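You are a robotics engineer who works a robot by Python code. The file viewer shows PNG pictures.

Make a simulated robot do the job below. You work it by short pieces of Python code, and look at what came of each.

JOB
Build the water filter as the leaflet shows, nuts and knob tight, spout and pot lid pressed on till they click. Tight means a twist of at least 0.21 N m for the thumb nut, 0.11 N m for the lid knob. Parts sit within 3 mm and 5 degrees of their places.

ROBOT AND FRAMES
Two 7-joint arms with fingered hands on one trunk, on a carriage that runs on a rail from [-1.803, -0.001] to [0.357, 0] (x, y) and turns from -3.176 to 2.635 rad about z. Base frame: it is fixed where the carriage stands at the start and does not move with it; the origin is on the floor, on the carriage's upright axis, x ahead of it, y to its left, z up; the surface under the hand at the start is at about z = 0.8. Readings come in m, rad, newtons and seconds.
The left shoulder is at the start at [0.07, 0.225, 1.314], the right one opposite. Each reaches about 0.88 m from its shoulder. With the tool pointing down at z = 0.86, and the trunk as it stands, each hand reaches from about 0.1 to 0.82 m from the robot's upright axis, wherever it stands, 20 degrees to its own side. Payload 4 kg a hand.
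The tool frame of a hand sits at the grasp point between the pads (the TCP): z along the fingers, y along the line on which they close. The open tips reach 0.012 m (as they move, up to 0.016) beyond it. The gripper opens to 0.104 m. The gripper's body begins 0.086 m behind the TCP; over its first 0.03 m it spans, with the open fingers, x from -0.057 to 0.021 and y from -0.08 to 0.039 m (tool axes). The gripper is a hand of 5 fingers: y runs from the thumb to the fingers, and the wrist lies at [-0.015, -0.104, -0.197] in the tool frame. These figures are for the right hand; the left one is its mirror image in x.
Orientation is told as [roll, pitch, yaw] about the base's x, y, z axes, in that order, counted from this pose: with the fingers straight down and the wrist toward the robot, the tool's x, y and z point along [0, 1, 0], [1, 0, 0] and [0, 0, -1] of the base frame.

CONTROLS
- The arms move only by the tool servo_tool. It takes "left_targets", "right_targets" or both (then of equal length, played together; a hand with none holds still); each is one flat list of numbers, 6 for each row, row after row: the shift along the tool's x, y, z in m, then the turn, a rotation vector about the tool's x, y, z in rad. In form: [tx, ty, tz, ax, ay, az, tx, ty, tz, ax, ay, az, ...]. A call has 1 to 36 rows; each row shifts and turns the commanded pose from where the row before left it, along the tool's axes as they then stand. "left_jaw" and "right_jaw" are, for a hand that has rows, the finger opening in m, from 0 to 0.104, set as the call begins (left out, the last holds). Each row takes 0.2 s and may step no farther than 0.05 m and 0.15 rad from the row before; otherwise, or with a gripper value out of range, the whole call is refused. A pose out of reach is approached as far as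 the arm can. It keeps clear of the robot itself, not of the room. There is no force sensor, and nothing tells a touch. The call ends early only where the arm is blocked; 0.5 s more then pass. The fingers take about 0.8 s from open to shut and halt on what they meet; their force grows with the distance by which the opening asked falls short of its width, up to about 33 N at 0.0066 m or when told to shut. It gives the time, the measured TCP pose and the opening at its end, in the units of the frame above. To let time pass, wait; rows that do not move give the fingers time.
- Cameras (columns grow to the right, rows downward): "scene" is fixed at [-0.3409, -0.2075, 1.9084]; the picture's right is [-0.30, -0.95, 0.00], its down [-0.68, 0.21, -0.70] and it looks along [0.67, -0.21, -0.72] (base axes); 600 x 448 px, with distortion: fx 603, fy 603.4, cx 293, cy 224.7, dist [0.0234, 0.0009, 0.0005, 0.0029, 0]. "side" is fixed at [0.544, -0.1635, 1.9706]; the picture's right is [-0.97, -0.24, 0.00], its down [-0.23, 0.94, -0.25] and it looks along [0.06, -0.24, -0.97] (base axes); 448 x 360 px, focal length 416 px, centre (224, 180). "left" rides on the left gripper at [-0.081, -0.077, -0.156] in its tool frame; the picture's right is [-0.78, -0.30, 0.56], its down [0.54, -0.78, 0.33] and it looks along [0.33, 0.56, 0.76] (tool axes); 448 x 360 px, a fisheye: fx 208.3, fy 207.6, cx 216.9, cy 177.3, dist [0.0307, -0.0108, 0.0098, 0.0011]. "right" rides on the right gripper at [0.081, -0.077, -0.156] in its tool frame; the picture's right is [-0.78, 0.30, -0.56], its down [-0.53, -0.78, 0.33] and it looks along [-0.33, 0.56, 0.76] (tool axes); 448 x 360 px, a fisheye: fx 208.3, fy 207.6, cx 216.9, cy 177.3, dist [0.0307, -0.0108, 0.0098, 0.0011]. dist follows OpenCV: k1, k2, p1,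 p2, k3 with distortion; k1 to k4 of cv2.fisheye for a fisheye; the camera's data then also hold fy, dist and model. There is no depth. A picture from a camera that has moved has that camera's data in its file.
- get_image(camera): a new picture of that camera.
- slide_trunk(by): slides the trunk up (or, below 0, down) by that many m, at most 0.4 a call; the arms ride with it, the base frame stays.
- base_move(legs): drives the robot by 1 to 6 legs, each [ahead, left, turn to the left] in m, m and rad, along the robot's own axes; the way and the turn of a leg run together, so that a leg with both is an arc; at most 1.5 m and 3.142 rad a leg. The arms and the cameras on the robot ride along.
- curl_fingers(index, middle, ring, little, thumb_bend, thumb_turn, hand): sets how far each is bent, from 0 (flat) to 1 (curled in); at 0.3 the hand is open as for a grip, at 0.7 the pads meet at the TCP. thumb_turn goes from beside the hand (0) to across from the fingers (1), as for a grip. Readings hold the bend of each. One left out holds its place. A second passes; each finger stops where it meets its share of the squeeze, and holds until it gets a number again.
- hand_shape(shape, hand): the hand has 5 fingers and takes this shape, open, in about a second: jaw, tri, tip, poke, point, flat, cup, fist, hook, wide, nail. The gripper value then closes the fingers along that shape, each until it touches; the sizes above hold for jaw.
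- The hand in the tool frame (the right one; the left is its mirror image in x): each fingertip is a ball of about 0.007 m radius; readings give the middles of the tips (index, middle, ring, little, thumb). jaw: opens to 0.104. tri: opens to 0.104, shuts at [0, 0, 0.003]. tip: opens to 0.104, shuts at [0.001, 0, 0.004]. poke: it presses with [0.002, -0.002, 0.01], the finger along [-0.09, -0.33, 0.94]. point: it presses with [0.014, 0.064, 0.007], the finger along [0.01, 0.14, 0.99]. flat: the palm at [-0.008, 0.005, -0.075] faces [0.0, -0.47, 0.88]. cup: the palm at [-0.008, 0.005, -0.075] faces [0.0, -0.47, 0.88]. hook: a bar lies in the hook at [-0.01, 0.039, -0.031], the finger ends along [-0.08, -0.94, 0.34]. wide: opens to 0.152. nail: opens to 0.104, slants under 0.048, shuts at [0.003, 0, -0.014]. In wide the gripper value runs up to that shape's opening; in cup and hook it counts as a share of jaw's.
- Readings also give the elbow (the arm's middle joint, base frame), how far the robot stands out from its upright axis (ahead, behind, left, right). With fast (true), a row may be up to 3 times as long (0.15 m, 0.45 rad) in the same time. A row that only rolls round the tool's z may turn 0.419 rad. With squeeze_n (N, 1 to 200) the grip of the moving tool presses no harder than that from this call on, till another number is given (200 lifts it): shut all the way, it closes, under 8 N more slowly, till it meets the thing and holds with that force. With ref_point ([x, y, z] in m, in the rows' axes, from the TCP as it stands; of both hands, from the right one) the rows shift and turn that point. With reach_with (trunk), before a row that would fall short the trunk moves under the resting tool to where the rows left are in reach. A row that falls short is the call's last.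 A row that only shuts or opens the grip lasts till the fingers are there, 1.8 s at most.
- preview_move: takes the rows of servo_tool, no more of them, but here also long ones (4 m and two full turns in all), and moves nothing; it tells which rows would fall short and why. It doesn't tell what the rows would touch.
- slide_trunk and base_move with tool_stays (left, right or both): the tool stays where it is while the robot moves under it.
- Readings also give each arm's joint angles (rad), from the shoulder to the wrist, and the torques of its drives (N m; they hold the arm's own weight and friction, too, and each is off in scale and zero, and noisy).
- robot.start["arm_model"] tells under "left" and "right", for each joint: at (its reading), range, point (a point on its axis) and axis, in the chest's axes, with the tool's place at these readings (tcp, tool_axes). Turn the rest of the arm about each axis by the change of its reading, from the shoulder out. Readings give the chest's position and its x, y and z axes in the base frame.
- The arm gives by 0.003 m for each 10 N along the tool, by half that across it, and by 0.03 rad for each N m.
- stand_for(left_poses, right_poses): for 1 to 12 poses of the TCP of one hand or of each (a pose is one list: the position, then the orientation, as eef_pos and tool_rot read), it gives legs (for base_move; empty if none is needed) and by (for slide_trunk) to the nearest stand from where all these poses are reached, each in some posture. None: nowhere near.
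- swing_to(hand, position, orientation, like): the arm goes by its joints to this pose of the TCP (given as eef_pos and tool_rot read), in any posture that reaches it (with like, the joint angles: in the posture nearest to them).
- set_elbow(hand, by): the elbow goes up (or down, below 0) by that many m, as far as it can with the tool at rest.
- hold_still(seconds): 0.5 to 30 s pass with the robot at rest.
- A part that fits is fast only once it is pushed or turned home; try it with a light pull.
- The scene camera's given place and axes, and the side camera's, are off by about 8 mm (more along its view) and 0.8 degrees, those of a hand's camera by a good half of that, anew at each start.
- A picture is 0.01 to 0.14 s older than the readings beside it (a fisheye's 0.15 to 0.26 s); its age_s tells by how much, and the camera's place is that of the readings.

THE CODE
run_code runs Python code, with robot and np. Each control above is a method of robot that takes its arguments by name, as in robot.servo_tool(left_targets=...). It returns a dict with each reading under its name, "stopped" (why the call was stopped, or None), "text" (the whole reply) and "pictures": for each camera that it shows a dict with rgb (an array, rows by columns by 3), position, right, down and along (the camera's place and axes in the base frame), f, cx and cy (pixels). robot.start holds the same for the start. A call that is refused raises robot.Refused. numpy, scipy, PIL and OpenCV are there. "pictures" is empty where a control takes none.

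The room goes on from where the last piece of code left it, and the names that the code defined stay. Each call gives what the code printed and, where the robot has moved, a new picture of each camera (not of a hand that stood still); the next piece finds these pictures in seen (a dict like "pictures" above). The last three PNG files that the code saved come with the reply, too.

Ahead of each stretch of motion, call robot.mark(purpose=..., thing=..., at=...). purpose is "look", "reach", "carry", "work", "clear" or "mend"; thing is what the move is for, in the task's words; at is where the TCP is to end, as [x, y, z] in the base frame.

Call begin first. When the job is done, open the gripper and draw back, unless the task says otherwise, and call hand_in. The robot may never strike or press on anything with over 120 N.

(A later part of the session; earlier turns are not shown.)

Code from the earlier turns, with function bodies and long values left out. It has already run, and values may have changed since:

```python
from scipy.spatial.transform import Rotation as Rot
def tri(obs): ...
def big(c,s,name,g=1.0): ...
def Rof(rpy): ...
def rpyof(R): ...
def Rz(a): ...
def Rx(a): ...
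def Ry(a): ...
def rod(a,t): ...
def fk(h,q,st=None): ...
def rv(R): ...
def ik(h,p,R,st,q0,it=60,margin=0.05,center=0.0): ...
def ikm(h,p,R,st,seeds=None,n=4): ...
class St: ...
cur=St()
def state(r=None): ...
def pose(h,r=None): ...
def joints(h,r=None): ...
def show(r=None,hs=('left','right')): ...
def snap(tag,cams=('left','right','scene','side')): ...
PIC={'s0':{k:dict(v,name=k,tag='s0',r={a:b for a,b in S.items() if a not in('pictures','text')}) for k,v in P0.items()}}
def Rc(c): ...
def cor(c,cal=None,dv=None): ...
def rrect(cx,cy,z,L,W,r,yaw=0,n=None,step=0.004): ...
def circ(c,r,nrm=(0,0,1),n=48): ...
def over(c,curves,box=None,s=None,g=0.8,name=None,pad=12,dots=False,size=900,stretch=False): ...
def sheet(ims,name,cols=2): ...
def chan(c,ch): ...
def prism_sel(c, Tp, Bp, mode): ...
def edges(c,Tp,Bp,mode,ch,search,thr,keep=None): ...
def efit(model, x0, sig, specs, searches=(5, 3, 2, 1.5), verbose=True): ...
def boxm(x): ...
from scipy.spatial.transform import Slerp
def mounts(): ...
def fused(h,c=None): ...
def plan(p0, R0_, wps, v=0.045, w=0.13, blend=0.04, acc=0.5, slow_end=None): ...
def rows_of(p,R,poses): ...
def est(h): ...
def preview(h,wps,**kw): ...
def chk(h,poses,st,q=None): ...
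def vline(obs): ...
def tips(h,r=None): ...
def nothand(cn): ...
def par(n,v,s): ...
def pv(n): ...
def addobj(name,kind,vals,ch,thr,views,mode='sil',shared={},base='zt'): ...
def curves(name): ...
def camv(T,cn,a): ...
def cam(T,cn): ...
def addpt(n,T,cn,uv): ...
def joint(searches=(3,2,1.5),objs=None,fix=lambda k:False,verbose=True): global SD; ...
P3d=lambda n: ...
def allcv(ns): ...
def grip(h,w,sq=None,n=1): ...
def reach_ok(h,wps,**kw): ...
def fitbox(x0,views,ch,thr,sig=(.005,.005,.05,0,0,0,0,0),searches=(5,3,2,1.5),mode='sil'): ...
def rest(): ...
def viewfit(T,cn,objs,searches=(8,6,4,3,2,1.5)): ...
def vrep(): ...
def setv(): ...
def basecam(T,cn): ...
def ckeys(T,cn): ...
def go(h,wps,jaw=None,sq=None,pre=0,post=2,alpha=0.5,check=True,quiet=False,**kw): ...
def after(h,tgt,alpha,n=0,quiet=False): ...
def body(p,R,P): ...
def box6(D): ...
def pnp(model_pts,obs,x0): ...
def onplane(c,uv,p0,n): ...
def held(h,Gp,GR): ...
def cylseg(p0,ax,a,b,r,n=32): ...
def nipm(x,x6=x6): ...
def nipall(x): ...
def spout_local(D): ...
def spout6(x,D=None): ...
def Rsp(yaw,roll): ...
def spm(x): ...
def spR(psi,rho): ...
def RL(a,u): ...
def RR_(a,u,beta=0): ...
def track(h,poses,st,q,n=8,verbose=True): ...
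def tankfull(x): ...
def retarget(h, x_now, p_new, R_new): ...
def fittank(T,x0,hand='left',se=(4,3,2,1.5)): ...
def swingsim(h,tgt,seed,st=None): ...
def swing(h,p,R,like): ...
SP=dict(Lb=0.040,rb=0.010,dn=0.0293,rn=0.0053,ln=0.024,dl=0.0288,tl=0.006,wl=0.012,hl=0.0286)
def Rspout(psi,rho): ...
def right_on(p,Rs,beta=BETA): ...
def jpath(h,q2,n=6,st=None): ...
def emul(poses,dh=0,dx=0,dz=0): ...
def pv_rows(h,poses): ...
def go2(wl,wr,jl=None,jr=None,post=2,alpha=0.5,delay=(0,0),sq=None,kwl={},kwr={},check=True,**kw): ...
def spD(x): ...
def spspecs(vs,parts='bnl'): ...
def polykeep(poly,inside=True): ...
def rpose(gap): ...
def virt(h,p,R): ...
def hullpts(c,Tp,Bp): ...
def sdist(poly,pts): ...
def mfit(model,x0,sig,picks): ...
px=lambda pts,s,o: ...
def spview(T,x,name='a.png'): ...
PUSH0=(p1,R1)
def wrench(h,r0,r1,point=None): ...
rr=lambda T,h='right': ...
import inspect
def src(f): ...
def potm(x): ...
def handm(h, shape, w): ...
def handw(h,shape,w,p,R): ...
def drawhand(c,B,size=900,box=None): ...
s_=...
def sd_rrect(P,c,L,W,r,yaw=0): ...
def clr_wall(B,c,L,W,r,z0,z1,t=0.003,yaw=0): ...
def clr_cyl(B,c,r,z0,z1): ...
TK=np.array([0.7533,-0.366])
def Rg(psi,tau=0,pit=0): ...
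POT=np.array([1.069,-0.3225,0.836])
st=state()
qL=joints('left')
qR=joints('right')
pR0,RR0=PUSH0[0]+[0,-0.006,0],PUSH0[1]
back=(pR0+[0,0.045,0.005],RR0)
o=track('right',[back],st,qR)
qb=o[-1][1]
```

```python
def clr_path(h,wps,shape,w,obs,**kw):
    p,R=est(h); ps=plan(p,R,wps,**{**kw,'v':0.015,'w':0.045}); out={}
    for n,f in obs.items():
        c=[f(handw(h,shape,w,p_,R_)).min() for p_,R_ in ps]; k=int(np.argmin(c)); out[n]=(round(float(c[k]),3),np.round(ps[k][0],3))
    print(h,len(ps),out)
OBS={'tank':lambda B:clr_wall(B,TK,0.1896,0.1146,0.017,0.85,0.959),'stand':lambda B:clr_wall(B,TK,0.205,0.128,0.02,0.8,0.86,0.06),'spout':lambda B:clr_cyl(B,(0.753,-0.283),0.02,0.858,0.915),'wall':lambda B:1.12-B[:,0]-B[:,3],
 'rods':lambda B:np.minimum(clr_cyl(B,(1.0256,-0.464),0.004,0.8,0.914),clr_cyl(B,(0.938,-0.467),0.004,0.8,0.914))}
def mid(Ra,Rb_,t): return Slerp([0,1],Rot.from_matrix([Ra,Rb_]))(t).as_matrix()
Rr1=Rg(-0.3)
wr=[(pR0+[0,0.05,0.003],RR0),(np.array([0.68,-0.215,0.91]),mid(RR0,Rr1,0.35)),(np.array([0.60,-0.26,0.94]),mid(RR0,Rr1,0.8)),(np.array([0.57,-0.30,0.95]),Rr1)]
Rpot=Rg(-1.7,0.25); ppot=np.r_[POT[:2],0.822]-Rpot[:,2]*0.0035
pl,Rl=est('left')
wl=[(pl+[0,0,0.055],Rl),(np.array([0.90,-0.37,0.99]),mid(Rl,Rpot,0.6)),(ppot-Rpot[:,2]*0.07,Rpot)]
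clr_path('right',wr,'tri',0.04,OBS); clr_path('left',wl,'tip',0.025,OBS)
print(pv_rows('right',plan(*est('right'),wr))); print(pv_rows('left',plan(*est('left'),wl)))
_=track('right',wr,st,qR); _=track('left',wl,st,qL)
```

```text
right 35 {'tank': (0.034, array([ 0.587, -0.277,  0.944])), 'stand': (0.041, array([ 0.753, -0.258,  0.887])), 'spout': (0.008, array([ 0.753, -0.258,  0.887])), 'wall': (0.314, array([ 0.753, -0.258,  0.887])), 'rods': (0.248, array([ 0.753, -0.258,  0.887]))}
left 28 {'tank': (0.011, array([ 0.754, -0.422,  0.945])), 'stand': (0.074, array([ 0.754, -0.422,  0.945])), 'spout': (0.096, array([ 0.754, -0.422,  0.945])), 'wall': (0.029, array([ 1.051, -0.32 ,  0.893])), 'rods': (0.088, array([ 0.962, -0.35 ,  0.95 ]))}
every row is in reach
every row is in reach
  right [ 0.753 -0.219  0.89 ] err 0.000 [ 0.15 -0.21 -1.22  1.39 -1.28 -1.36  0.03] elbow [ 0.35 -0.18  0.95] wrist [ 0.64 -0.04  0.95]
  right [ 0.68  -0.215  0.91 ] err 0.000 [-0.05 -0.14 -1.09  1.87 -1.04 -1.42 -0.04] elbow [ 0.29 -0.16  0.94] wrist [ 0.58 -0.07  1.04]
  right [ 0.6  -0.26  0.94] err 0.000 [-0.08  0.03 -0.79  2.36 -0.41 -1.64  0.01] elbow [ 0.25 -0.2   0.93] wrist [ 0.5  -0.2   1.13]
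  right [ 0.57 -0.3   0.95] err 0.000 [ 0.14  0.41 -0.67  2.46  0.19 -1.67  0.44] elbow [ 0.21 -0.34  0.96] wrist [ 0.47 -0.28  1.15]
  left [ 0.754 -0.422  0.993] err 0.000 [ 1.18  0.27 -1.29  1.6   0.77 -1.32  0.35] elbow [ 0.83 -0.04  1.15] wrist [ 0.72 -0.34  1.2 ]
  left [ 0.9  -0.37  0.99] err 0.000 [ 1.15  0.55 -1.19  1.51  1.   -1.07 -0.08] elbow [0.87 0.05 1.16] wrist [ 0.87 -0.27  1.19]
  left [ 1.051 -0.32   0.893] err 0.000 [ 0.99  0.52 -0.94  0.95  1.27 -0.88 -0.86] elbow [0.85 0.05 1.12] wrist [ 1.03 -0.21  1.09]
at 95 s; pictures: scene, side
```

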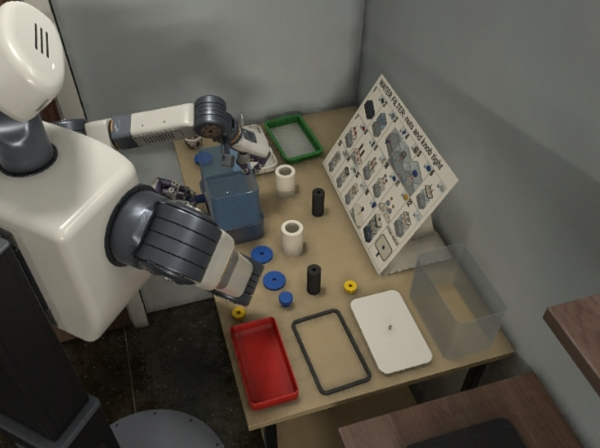

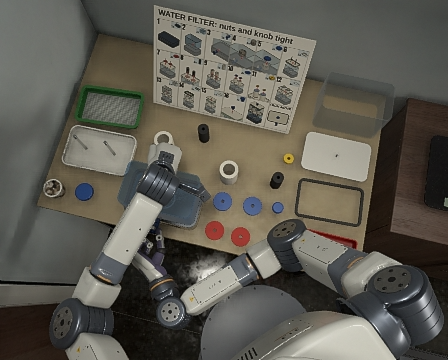

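```python
robot.mark(purpose='clear',thing='spout and lower tank',at=[float(a) for a in wr[0][0]])
go2(wl[:1],wr[:1],jl=0.028,jr=0.042,delay=(3,3),v=0.03,alpha=0.5)
snap('s32')
big(cam('s32','right'),2.5,'a.png'); big(cam('s32','left'),2.5,'b.png')
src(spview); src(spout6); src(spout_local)
```

```text
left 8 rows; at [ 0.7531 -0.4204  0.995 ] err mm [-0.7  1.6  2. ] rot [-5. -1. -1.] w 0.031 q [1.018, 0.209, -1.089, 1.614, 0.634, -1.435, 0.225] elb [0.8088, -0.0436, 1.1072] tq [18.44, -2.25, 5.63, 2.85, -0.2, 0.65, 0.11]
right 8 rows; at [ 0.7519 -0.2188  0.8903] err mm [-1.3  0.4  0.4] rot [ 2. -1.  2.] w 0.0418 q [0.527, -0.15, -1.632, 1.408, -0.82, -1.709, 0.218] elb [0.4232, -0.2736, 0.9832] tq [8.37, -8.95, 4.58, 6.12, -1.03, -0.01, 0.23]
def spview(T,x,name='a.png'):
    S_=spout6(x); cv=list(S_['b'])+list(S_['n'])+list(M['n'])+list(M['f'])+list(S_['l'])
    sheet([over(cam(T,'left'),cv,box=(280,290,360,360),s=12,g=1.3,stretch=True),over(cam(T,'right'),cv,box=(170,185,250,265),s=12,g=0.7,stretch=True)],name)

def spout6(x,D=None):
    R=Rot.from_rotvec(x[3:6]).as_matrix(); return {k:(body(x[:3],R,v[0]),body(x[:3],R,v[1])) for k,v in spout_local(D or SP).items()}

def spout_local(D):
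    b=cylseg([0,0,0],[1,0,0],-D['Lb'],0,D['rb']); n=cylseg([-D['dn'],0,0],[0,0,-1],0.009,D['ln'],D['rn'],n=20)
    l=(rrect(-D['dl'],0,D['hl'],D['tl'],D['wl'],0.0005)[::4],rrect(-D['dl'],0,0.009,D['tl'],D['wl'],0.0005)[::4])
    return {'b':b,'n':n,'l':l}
at 97 s; pictures: scene, right, left, side, a.png, b.png
```

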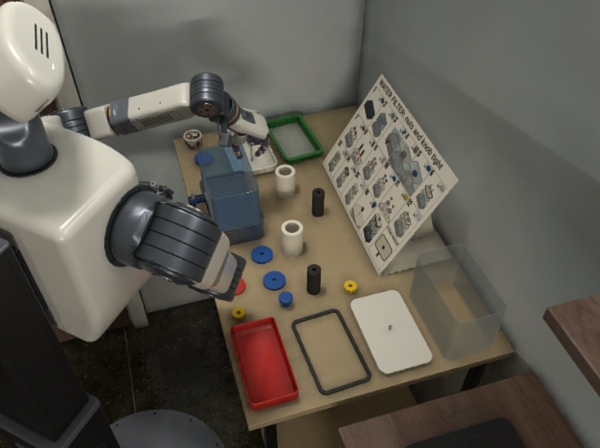

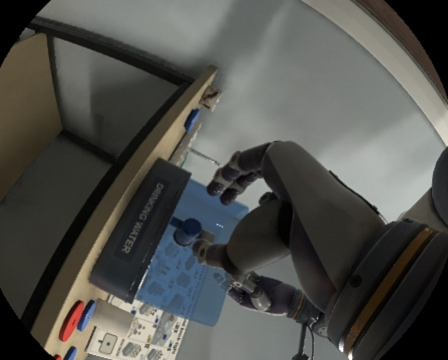

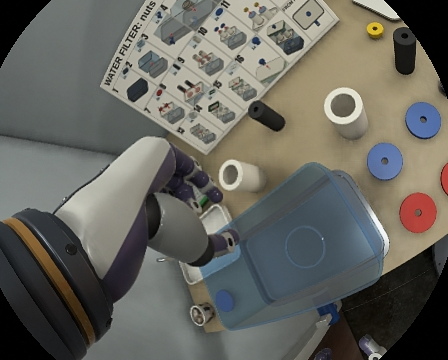

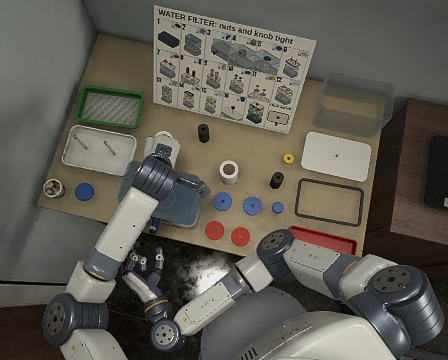

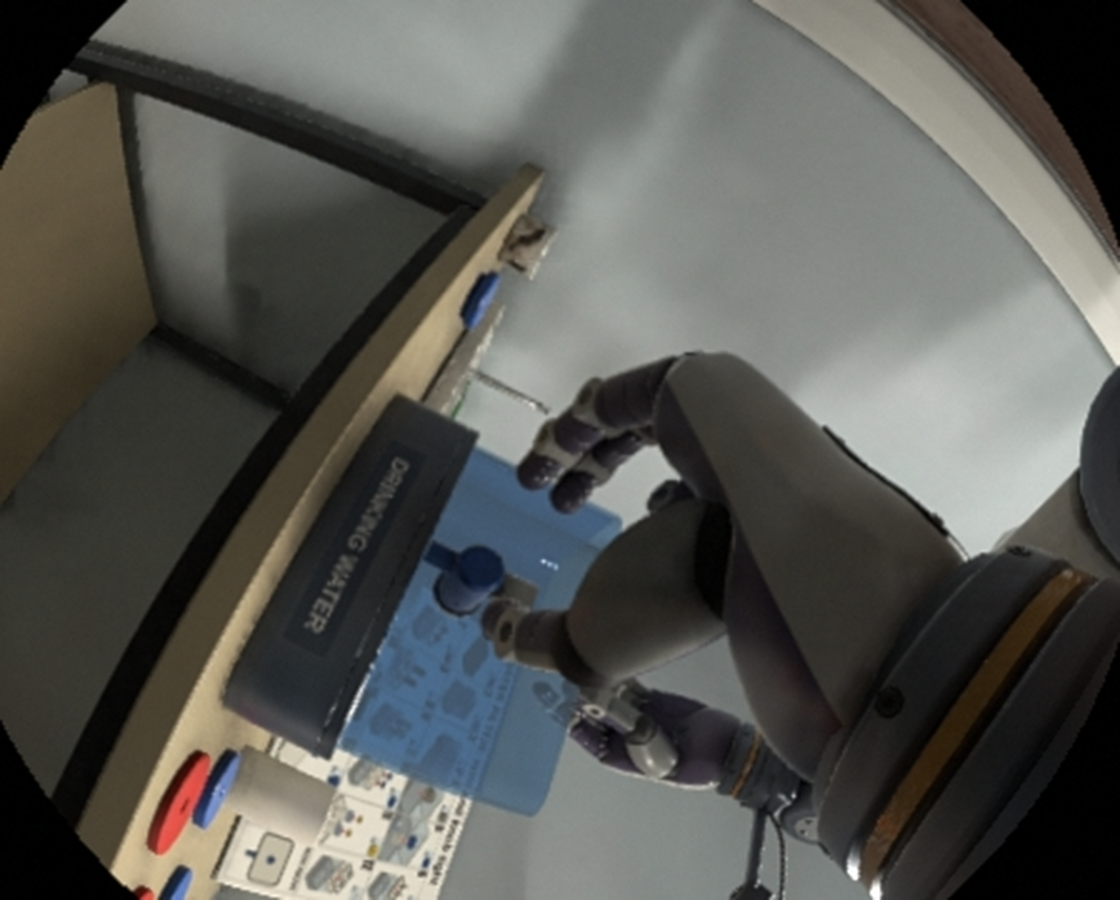

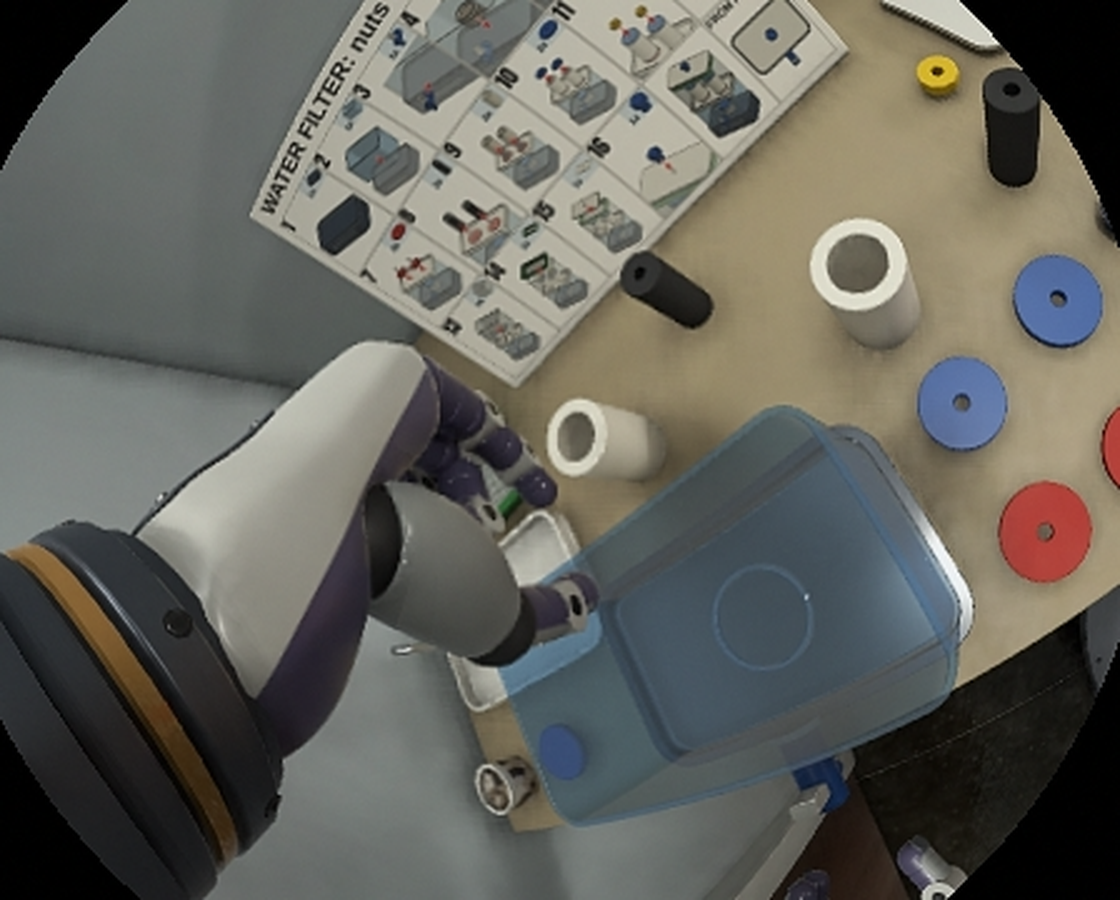

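```python
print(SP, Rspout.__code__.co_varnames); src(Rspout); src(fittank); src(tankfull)
def spx(y0,roll,z=0.887,x=0.7533): 
    R=Rz(-np.pi/2)@Rx(roll); return np.r_[x,y0,z,rv(R)]
S_=spout6(spx(-0.263-SP['Lb'],0)); cv=list(S_['b'])+list(S_['n'])+list(S_['l'])
sheet([over(cam('s32','right'),cv,box=(160,208,224,256),s=14,g=0.6,stretch=True),over(cam('s32','right'),[np.array([[0,0,0.]])],box=(160,208,224,256),s=14,g=0.6,stretch=True),over(cam('s32','left'),cv,box=(305,288,355,335),s=14,g=0.7,stretch=True),over(cam('s32','scene'),cv,box=(180,185,220,215),s=20,g=0.7,stretch=True)],'a.png')
```

```text
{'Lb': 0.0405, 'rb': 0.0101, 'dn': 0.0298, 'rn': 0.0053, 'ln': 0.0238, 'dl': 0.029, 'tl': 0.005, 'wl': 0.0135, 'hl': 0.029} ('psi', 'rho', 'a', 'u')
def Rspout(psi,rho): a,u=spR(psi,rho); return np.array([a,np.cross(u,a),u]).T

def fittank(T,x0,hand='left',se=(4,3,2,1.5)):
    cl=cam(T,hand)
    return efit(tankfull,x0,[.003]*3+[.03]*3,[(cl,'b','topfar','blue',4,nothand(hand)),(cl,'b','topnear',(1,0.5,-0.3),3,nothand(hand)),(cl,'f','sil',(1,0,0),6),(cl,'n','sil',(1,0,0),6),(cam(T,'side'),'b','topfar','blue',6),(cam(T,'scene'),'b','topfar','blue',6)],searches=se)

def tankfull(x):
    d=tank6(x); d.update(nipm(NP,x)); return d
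at 97 s; pictures: a.png
```

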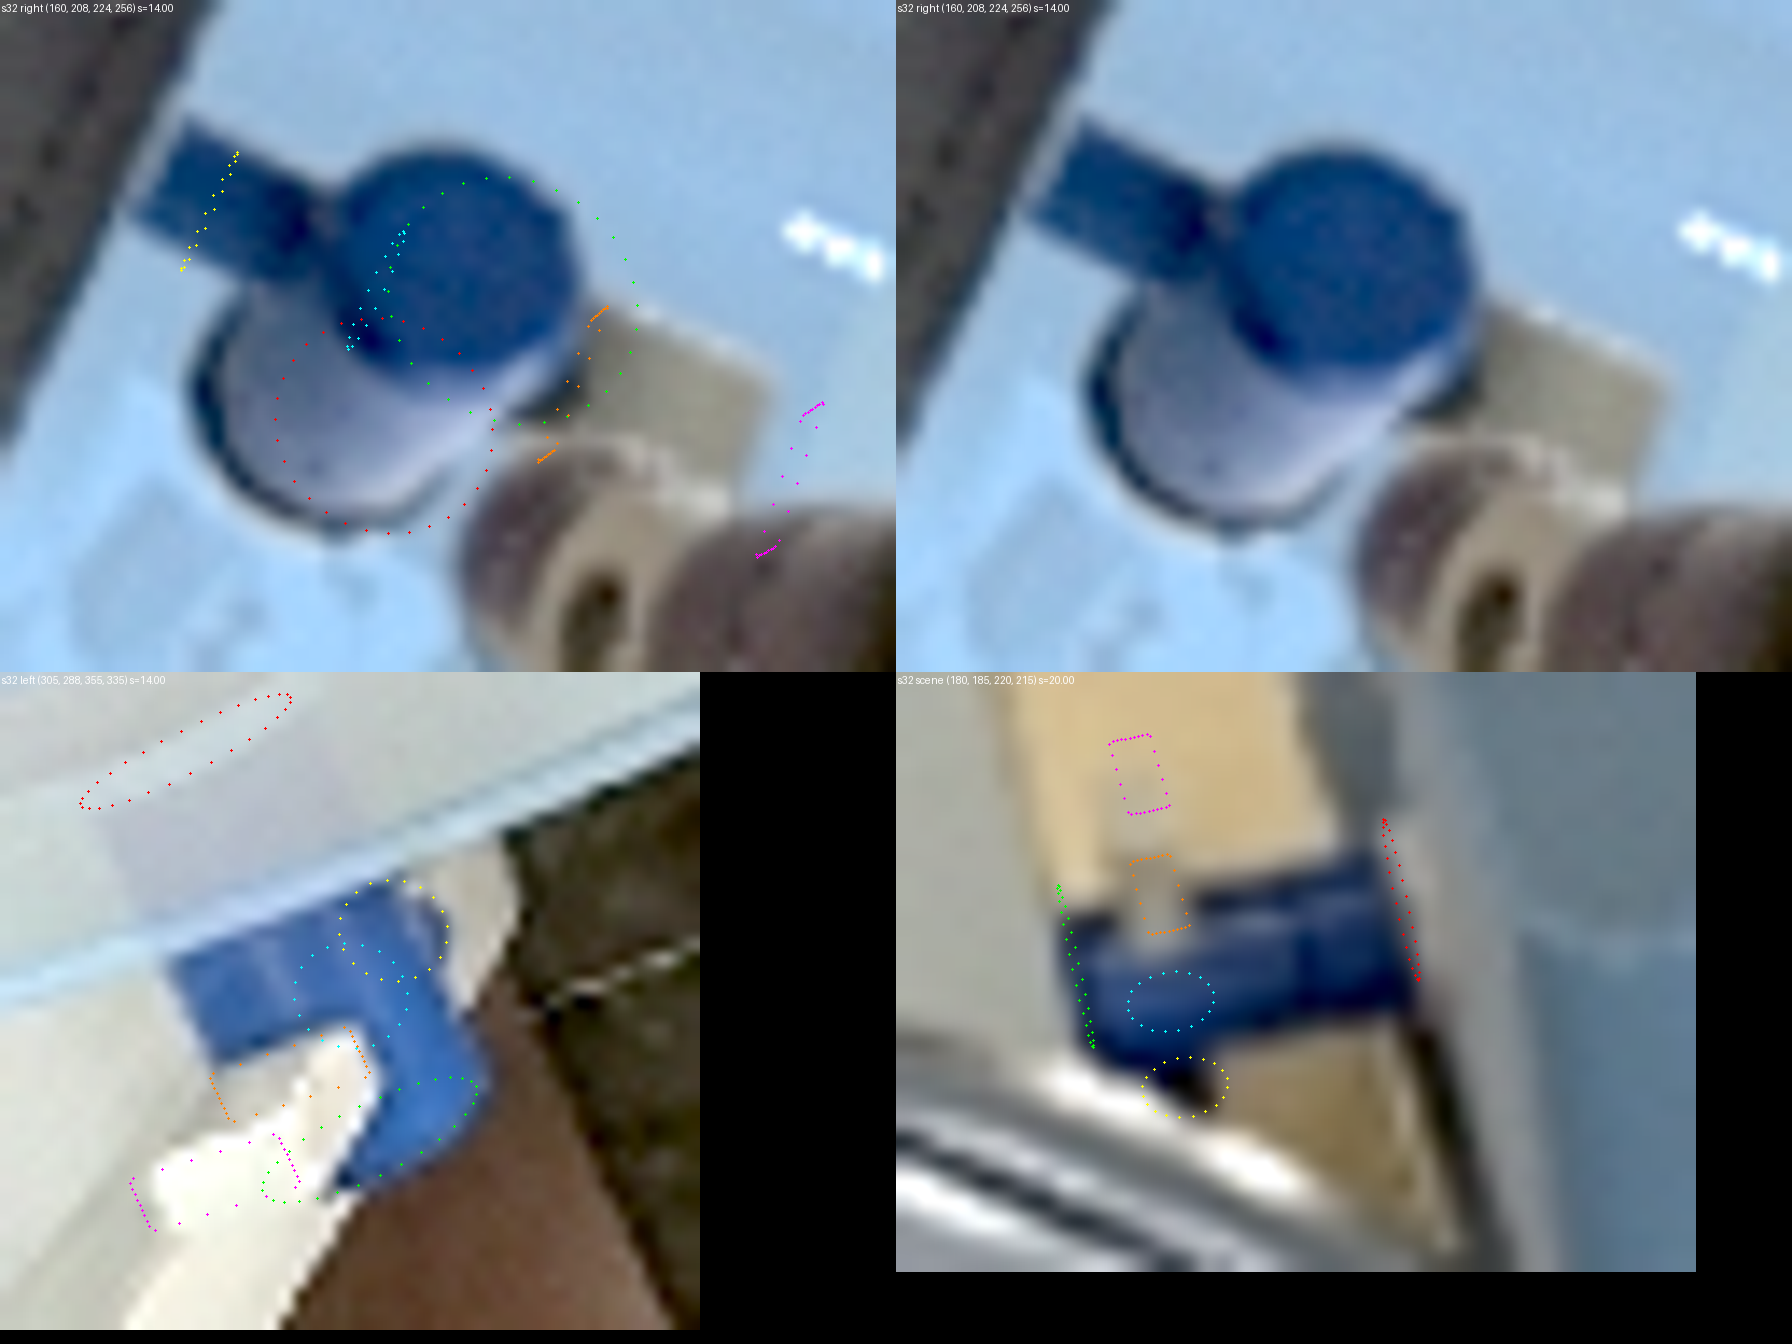

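```python
robot.mark(purpose='reach',thing='mineral pot',at=[float(a) for a in ppot])
go2(wl[1:],wr[1:],v=0.045)
cur.r=robot.hand_shape(shape='tri',hand='left'); show()
snap('s33')
M=potm(np.array([1.069,-0.3225,0.836,0.026,0.024,0.802]))
over(cam('s33','left'),[M['rim'][0],M['body'][1]],size=900,pad=30,name='a.png'); big(cam('s33','right'),2.5,'b.png')
```

```text
left 14 rows; at [ 1.0511 -0.3211  0.8914] err mm [ 0.1 -0.9 -1.8] rot [ 1. -0.  5.] w 0.031 q [0.956, 0.504, -0.873, 0.963, 1.215, -0.901, -0.853] elb [0.8542, 0.0502, 1.1078] tq [19.73, 3.69, 5.16, 3.3, 0.37, 0.83, 0.19]
right 14 rows; at [ 0.5721 -0.2995  0.9489] err mm [ 2.1  0.5 -1.1] rot [-2. -3. -1.] w 0.0418 q [0.106, 0.384, -0.646, 2.459, 0.175, -1.663, 0.398] elb [0.2114, -0.3316, 0.9591] tq [6.0, -0.23, 2.95, 6.2, -0.34, 0.65, 0.23]
t 101.4 stopped None base [0.3533, 0.0007, -0.75] chest z 1.2751
  left [1.0513, -0.3203, 0.8914] [0.25, 0.001, -1.696] w 0.096 tri q [0.956, 0.504, -0.873, 0.963, 1.215, -0.902, -0.852] elb [0.8542, 0.0502, 1.1078] tq [20.16, 3.1, 4.95, 2.99, 0.47, 0.81, 0.14]
  right [0.5727, -0.2988, 0.9496] [-0.003, -0.007, -0.301] w 0.0418 tri q [0.106, 0.382, -0.646, 2.459, 0.173, -1.663, 0.398] elb [0.2114, -0.3316, 0.9591] tq [5.36, -0.12, 3.31, 5.96, -0.28, 0.74, 0.24]
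at 102 s; pictures: scene, right, left, side, a.png, b.png
```

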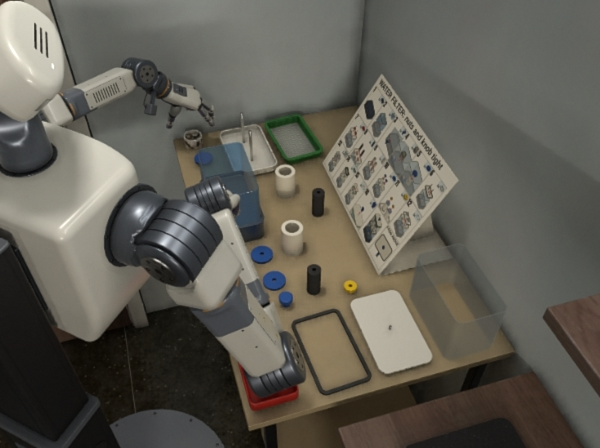

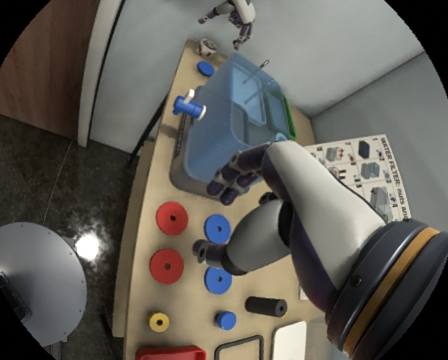

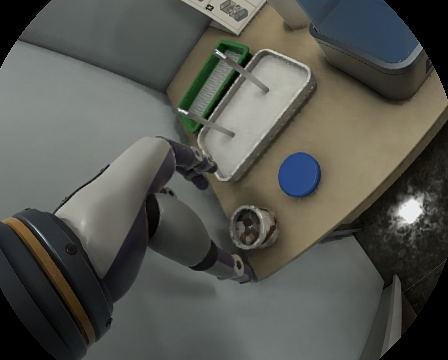

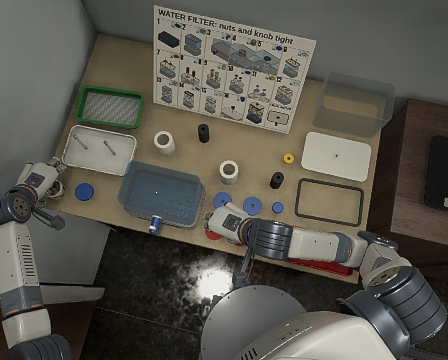

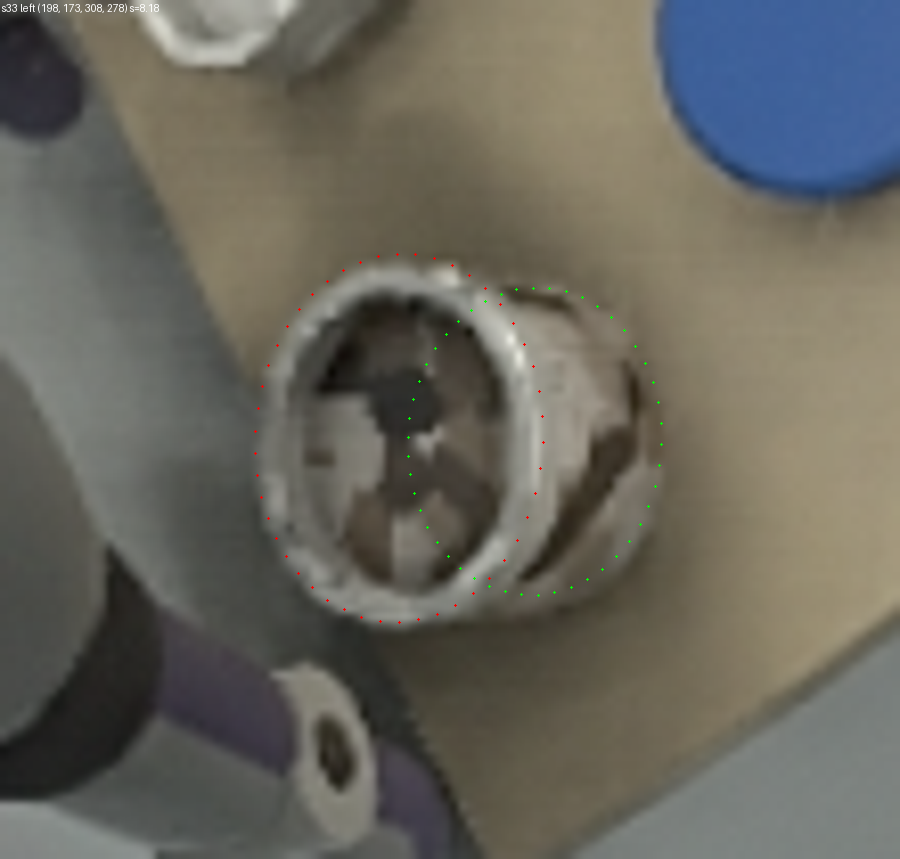

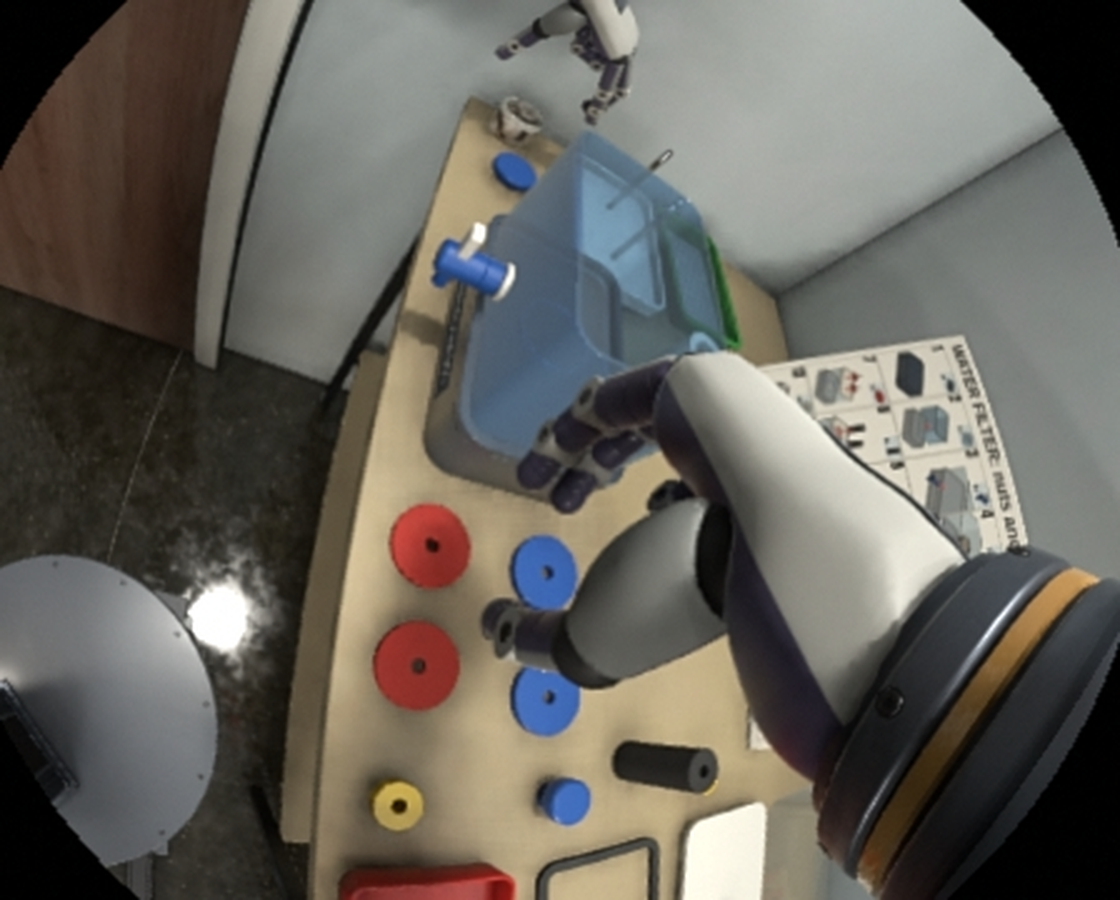

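```python
def potm(x): return {'b':(circ((x[0],x[1],x[2]),x[3]),circ((x[0],x[1],x[4]),x[3]))}
xp=efit(potm,[1.069,-0.3222,0.836,0.025,0.802],[.002,.002,.002,.001,.001],[(cam('s33','left'),'b','topfar','lum',6),(cam('s33','left'),'b','sil',(-1,0,1.0),2),(cam('s0','side'),'b','topfar','lum',6),(cam('s32','left'),'b','topfar','lum',6),(cam('s16','left'),'b','topfar','lum',6),(cam('s22','right'),'b','topfar','lum',6),(cam('s0','scene'),'b','topfar','lum',6)],searches=(2,1.5))
def plm(x): return {'d':(circ((x[0],x[1],x[2]),x[3]),circ((x[0],x[1],x[4]),x[3]))}
xl=efit(plm,[0.9895,-0.337,0.812,0.025,0.807],[.002,.002,.002,.001,.002],[(cam(T,cn),'d','sil','blue',10) for T,cn in [('s33','left'),('s17','left'),('s33','right'),('s0','side'),('s16','left'),('s22','right')]]+[(cam(T,cn),'d','topfar','blue',10) for T,cn in [('s31','right'),('s32','right')]],searches=(2,1.5))
def ringm(x): return {'o':(circ(x[:3],x[3]),circ(x[:3]-[0,0,0.001],x[3]))}
ims=[over(cam('s33','left'),list(potm(xp)['b']),size=600),over(cam('s33','left'),list(plm(xl)['d']),size=600),over(cam('s31','right'),list(plm(xl)['d']),size=600,g=0.6,stretch=True)]
for T in ('s31','s32','s23'): ims.append(over(cam(T,'left'),[circ((TK[0],TK[1],0.858),0.027)],size=600,stretch=True))
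sheet(ims,'a.png',3)
```

```text
x [ 1.0699 -0.3218  0.8377  0.025   0.8014] 
sd [0.0004 0.0003 0.0005 0.0002 0.0008] 
 [('s33', 'left', 'b', 27, 0.35), ('s33', 'left', 'b', 26, 0.29), ('s0', 'side', 'b', 25, 0.47), ('s32', 'left', 'b', 25, 0.52), ('s16', 'left', 'b', 25, 0.6), ('s22', 'right', 'b', 25, 0.21), ('s0', 'scene', 'b', 24, 0.16)]
x [ 0.9895 -0.3364  0.8149  0.0248  0.8084] 
sd [0.0002 0.0002 0.0002 0.0001 0.0005] 
 [('s33', 'left', 'd', 48, 0.21), ('s17', 'left', 'd', 48, 0.11), ('s33', 'right', 'd', 48, 0.23), ('s0', 'side', 'd', 48, 0.05), ('s16', 'left', 'd', 48, 0.15), ('s22', 'right', 'd', 23, 0.36), ('s31', 'right', 'd', 25, 0.17), ('s32', 'right', 'd', 24, 0.05)]
at 102 s; pictures: a.png
```

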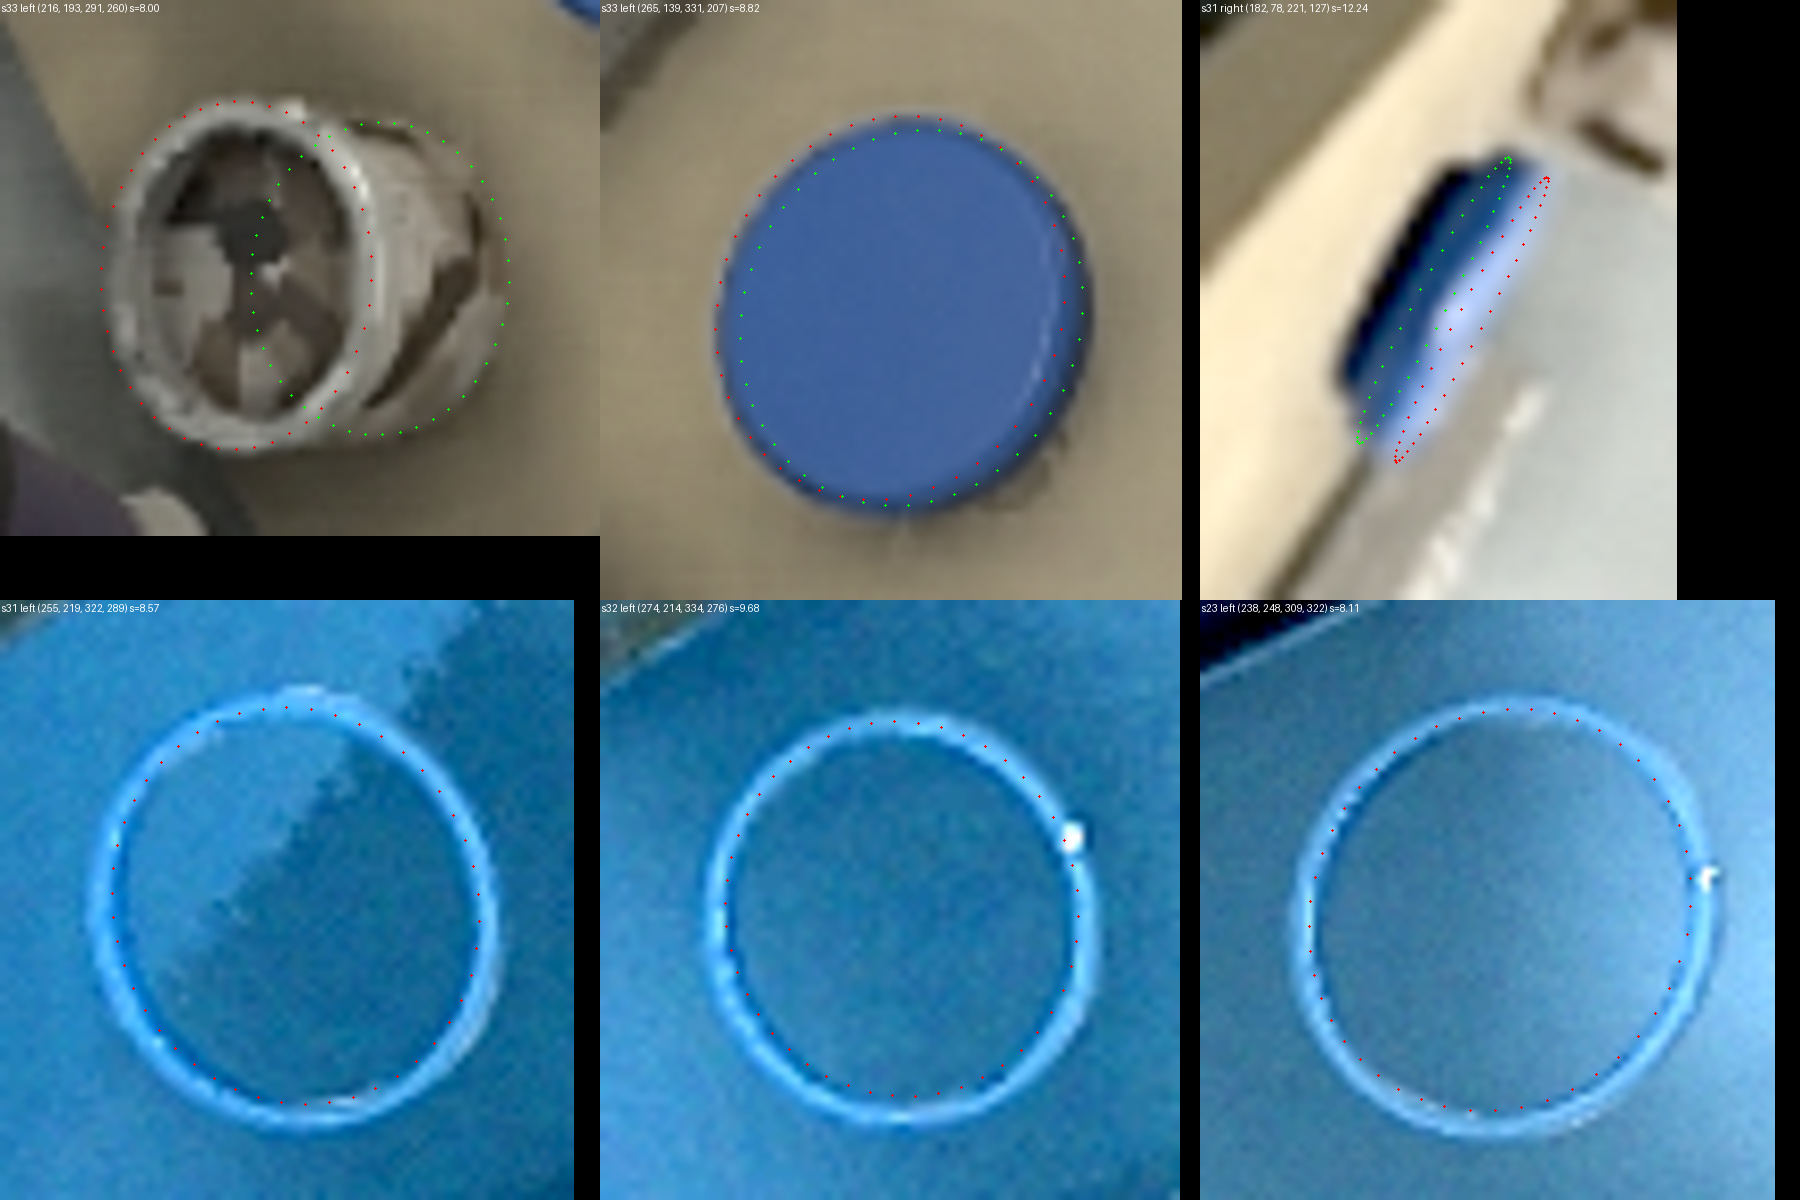

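```python
POT=np.array([1.0697,-0.3219,0.837])
ppot=np.r_[POT[:2],0.823]-Rpot[:,2]*0.0035
clr_path('left',[(np.r_[ppot[:2]-[0.002,0],0.85],Rpot),(ppot,Rpot)],'tri',0.07,{**OBS,'pot':lambda B:clr_cyl(B,POT,0.025,0.8,0.837)})
go('left',[(np.r_[ppot[:2]-[0.002,0],0.85],Rpot),(ppot,Rpot)],jaw=0.07,v=0.025,blend=0.015,post=1)
grip('left',0.0,sq=16)
robot.mark(purpose='carry',thing='mineral pot',at=[0.753,-0.366,0.875])
p,R=est('left'); go('left',[(p+[-0.003,0,0.03],R)],v=0.02)
snap('s34'); print(cur.r['left_fingertips'])
big(cam('s34','left'),2.5,'a.png')
```

```text
left 6 {'tank': (0.123, array([ 1.062, -0.321,  0.86 ])), 'stand': (0.148, array([ 1.069, -0.322,  0.826])), 'spout': (0.178, array([ 1.069, -0.322,  0.826])), 'wall': (0.011, array([ 1.069, -0.322,  0.826])), 'rods': (0.078, array([ 1.058, -0.321,  0.873])), 'pot': (0.011, array([ 1.068, -0.322,  0.833]))}
left 5 rows; at [ 1.0667 -0.3223  0.8271] err mm [-2.1 -0.5  0.7] rot [-1. -1. -3.] w 0.0687 q [0.956, 0.363, -0.82, 0.616, 1.314, -0.803, -1.159] elb [0.8308, 0.0102, 1.1018] tq [20.84, 3.64, 3.19, 3.09, 0.51, 0.68, 0.35]
left grip w 0.0453 tips [[-0.0093, 0.0279, 0.0037], [0.0095, 0.03, 0.0039], [0.0252, -0.007, -0.0573], [0.0359, -0.0079, -0.063], [-0.0005, -0.0313, 0.0025]] bend [0.54, 0.53, 0.96, 0.97, 0.51, 1.0] pos [1.0663, -0.3217, 0.827] None
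left 5 rows; at [ 1.0649 -0.3221  0.8562] err mm [ 0.1 -0.1 -0.5] rot [ 1. -1. -2.] w 0.0436 q [0.956, 0.422, -0.834, 0.759, 1.265, -0.853, -1.035] elb [0.8402, 0.0278, 1.1021] tq [21.5, 2.12, 4.83, 2.88, 0.58, 0.85, 0.2]
[[-0.0093, 0.0279, 0.0037], [0.0095, 0.03, 0.0039], [0.0248, -0.006, -0.0653], [0.0364, -0.0067, -0.0707], [-0.0005, -0.0313, 0.0025]]
at 106 s; pictures: scene, left, side, a.png
```

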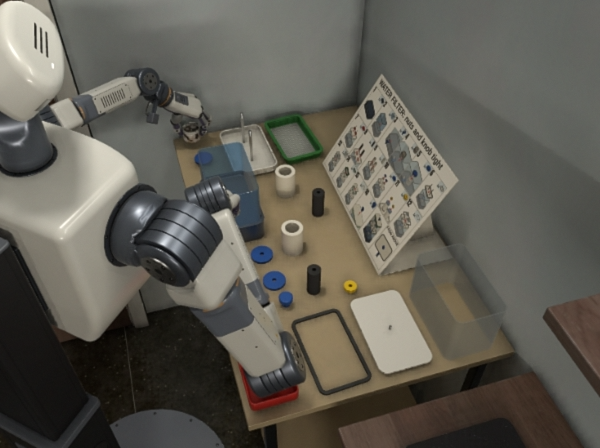

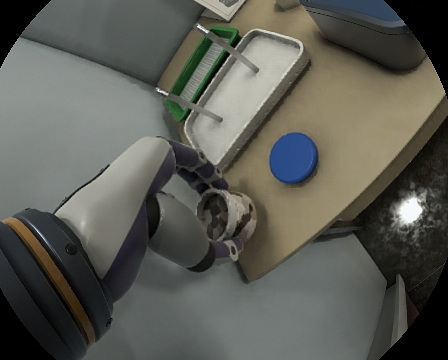

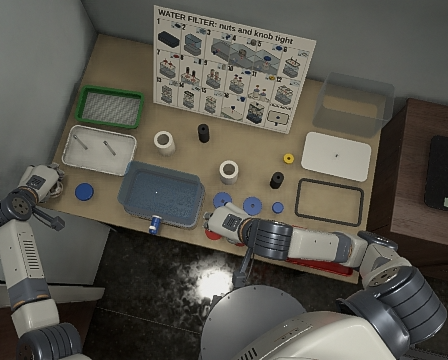

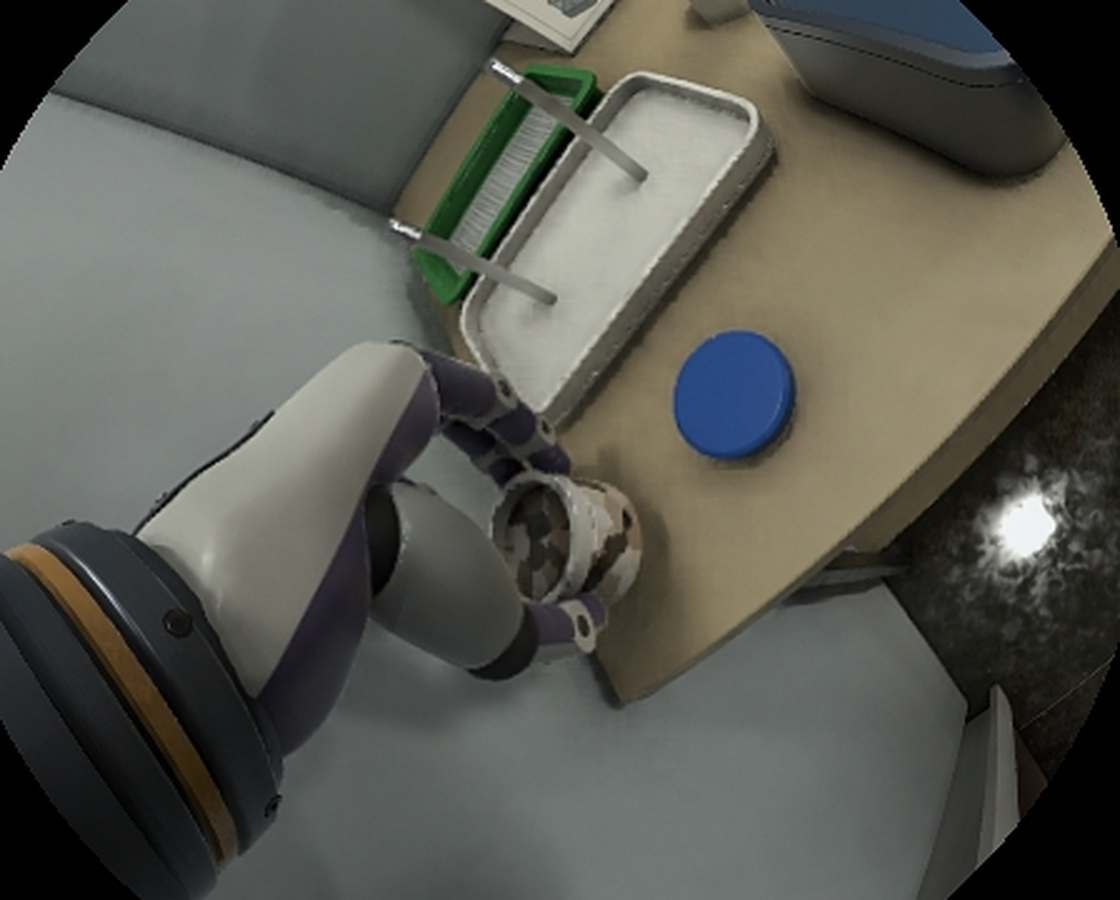

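```python
def cyl5(parts):
    # x: bottom centre (3), lean about base x and y; parts: name->(z0,z1,r)
    def m(x):
        R=Rot.from_rotvec([x[3],x[4],0]).as_matrix(); return {k:(body(x[:3],R,circ((0,0,b),r)),body(x[:3],R,circ((0,0,a),r))) for k,(a,b,r) in parts.items()}
    return m
def clearof(T,h,shape,cn=None,m=1.5):
    # keep only points that the hand's ball model doesn't hide
    r=PIC[T][cn or h]['r']; c=cam(T,cn or h); B=handw(h,shape,r[h+'_gripper_width'],*pose(h,r))[:-5]
    def k(P,q):
        d=P-c['position']; L=np.linalg.norm(d,axis=1); u=d/L[:,None]; e=B[:,:3]-c['position']; t=u@e.T
        dist=np.sqrt(np.maximum((e**2).sum(1)[None]-t**2,0))
        return ~((dist<B[:,3][None]+m*1e-3)&(t<L[:,None]+0.02)).any(1)
    return k
potc=cyl5({'b':(0,0.035,0.025),'i':(0.034,0.035,0.0205)})
x0=np.r_[POT[:2]+[-0.003,0],0.802+0.029,0,0]
c=cam('s34','left'); kp=clearof('s34','left','tri')
xpot=efit(potc,x0,[.002,.002,.002,.05,.05],[(c,'b','topfar','lum',4,kp),(c,'b','sil',(-1,0,1.0),2,kp),(c,'i','top',(-.33,-.33,-.33),5,kp)],searches=(3,2,1.5))
M=potc(xpot); M0=potc(x0)
sheet([over(c,list(M['b'])+[M['i'][0]],size=800,stretch=True),over(c,list(M0['b']),size=800,stretch=True)],'a.png')
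```

```text
x [ 1.0657 -0.3223  0.8314 -0.0323  0.0047] 
sd [0.0012 0.0013 0.0012 0.0187 0.0181] 
 [('s34', 'left', 'b', 6, 0.32), ('s34', 'left', 'b', 1, 1.06), ('s34', 'left', 'i', 29, 0.21)]
at 106 s; pictures: a.png
```

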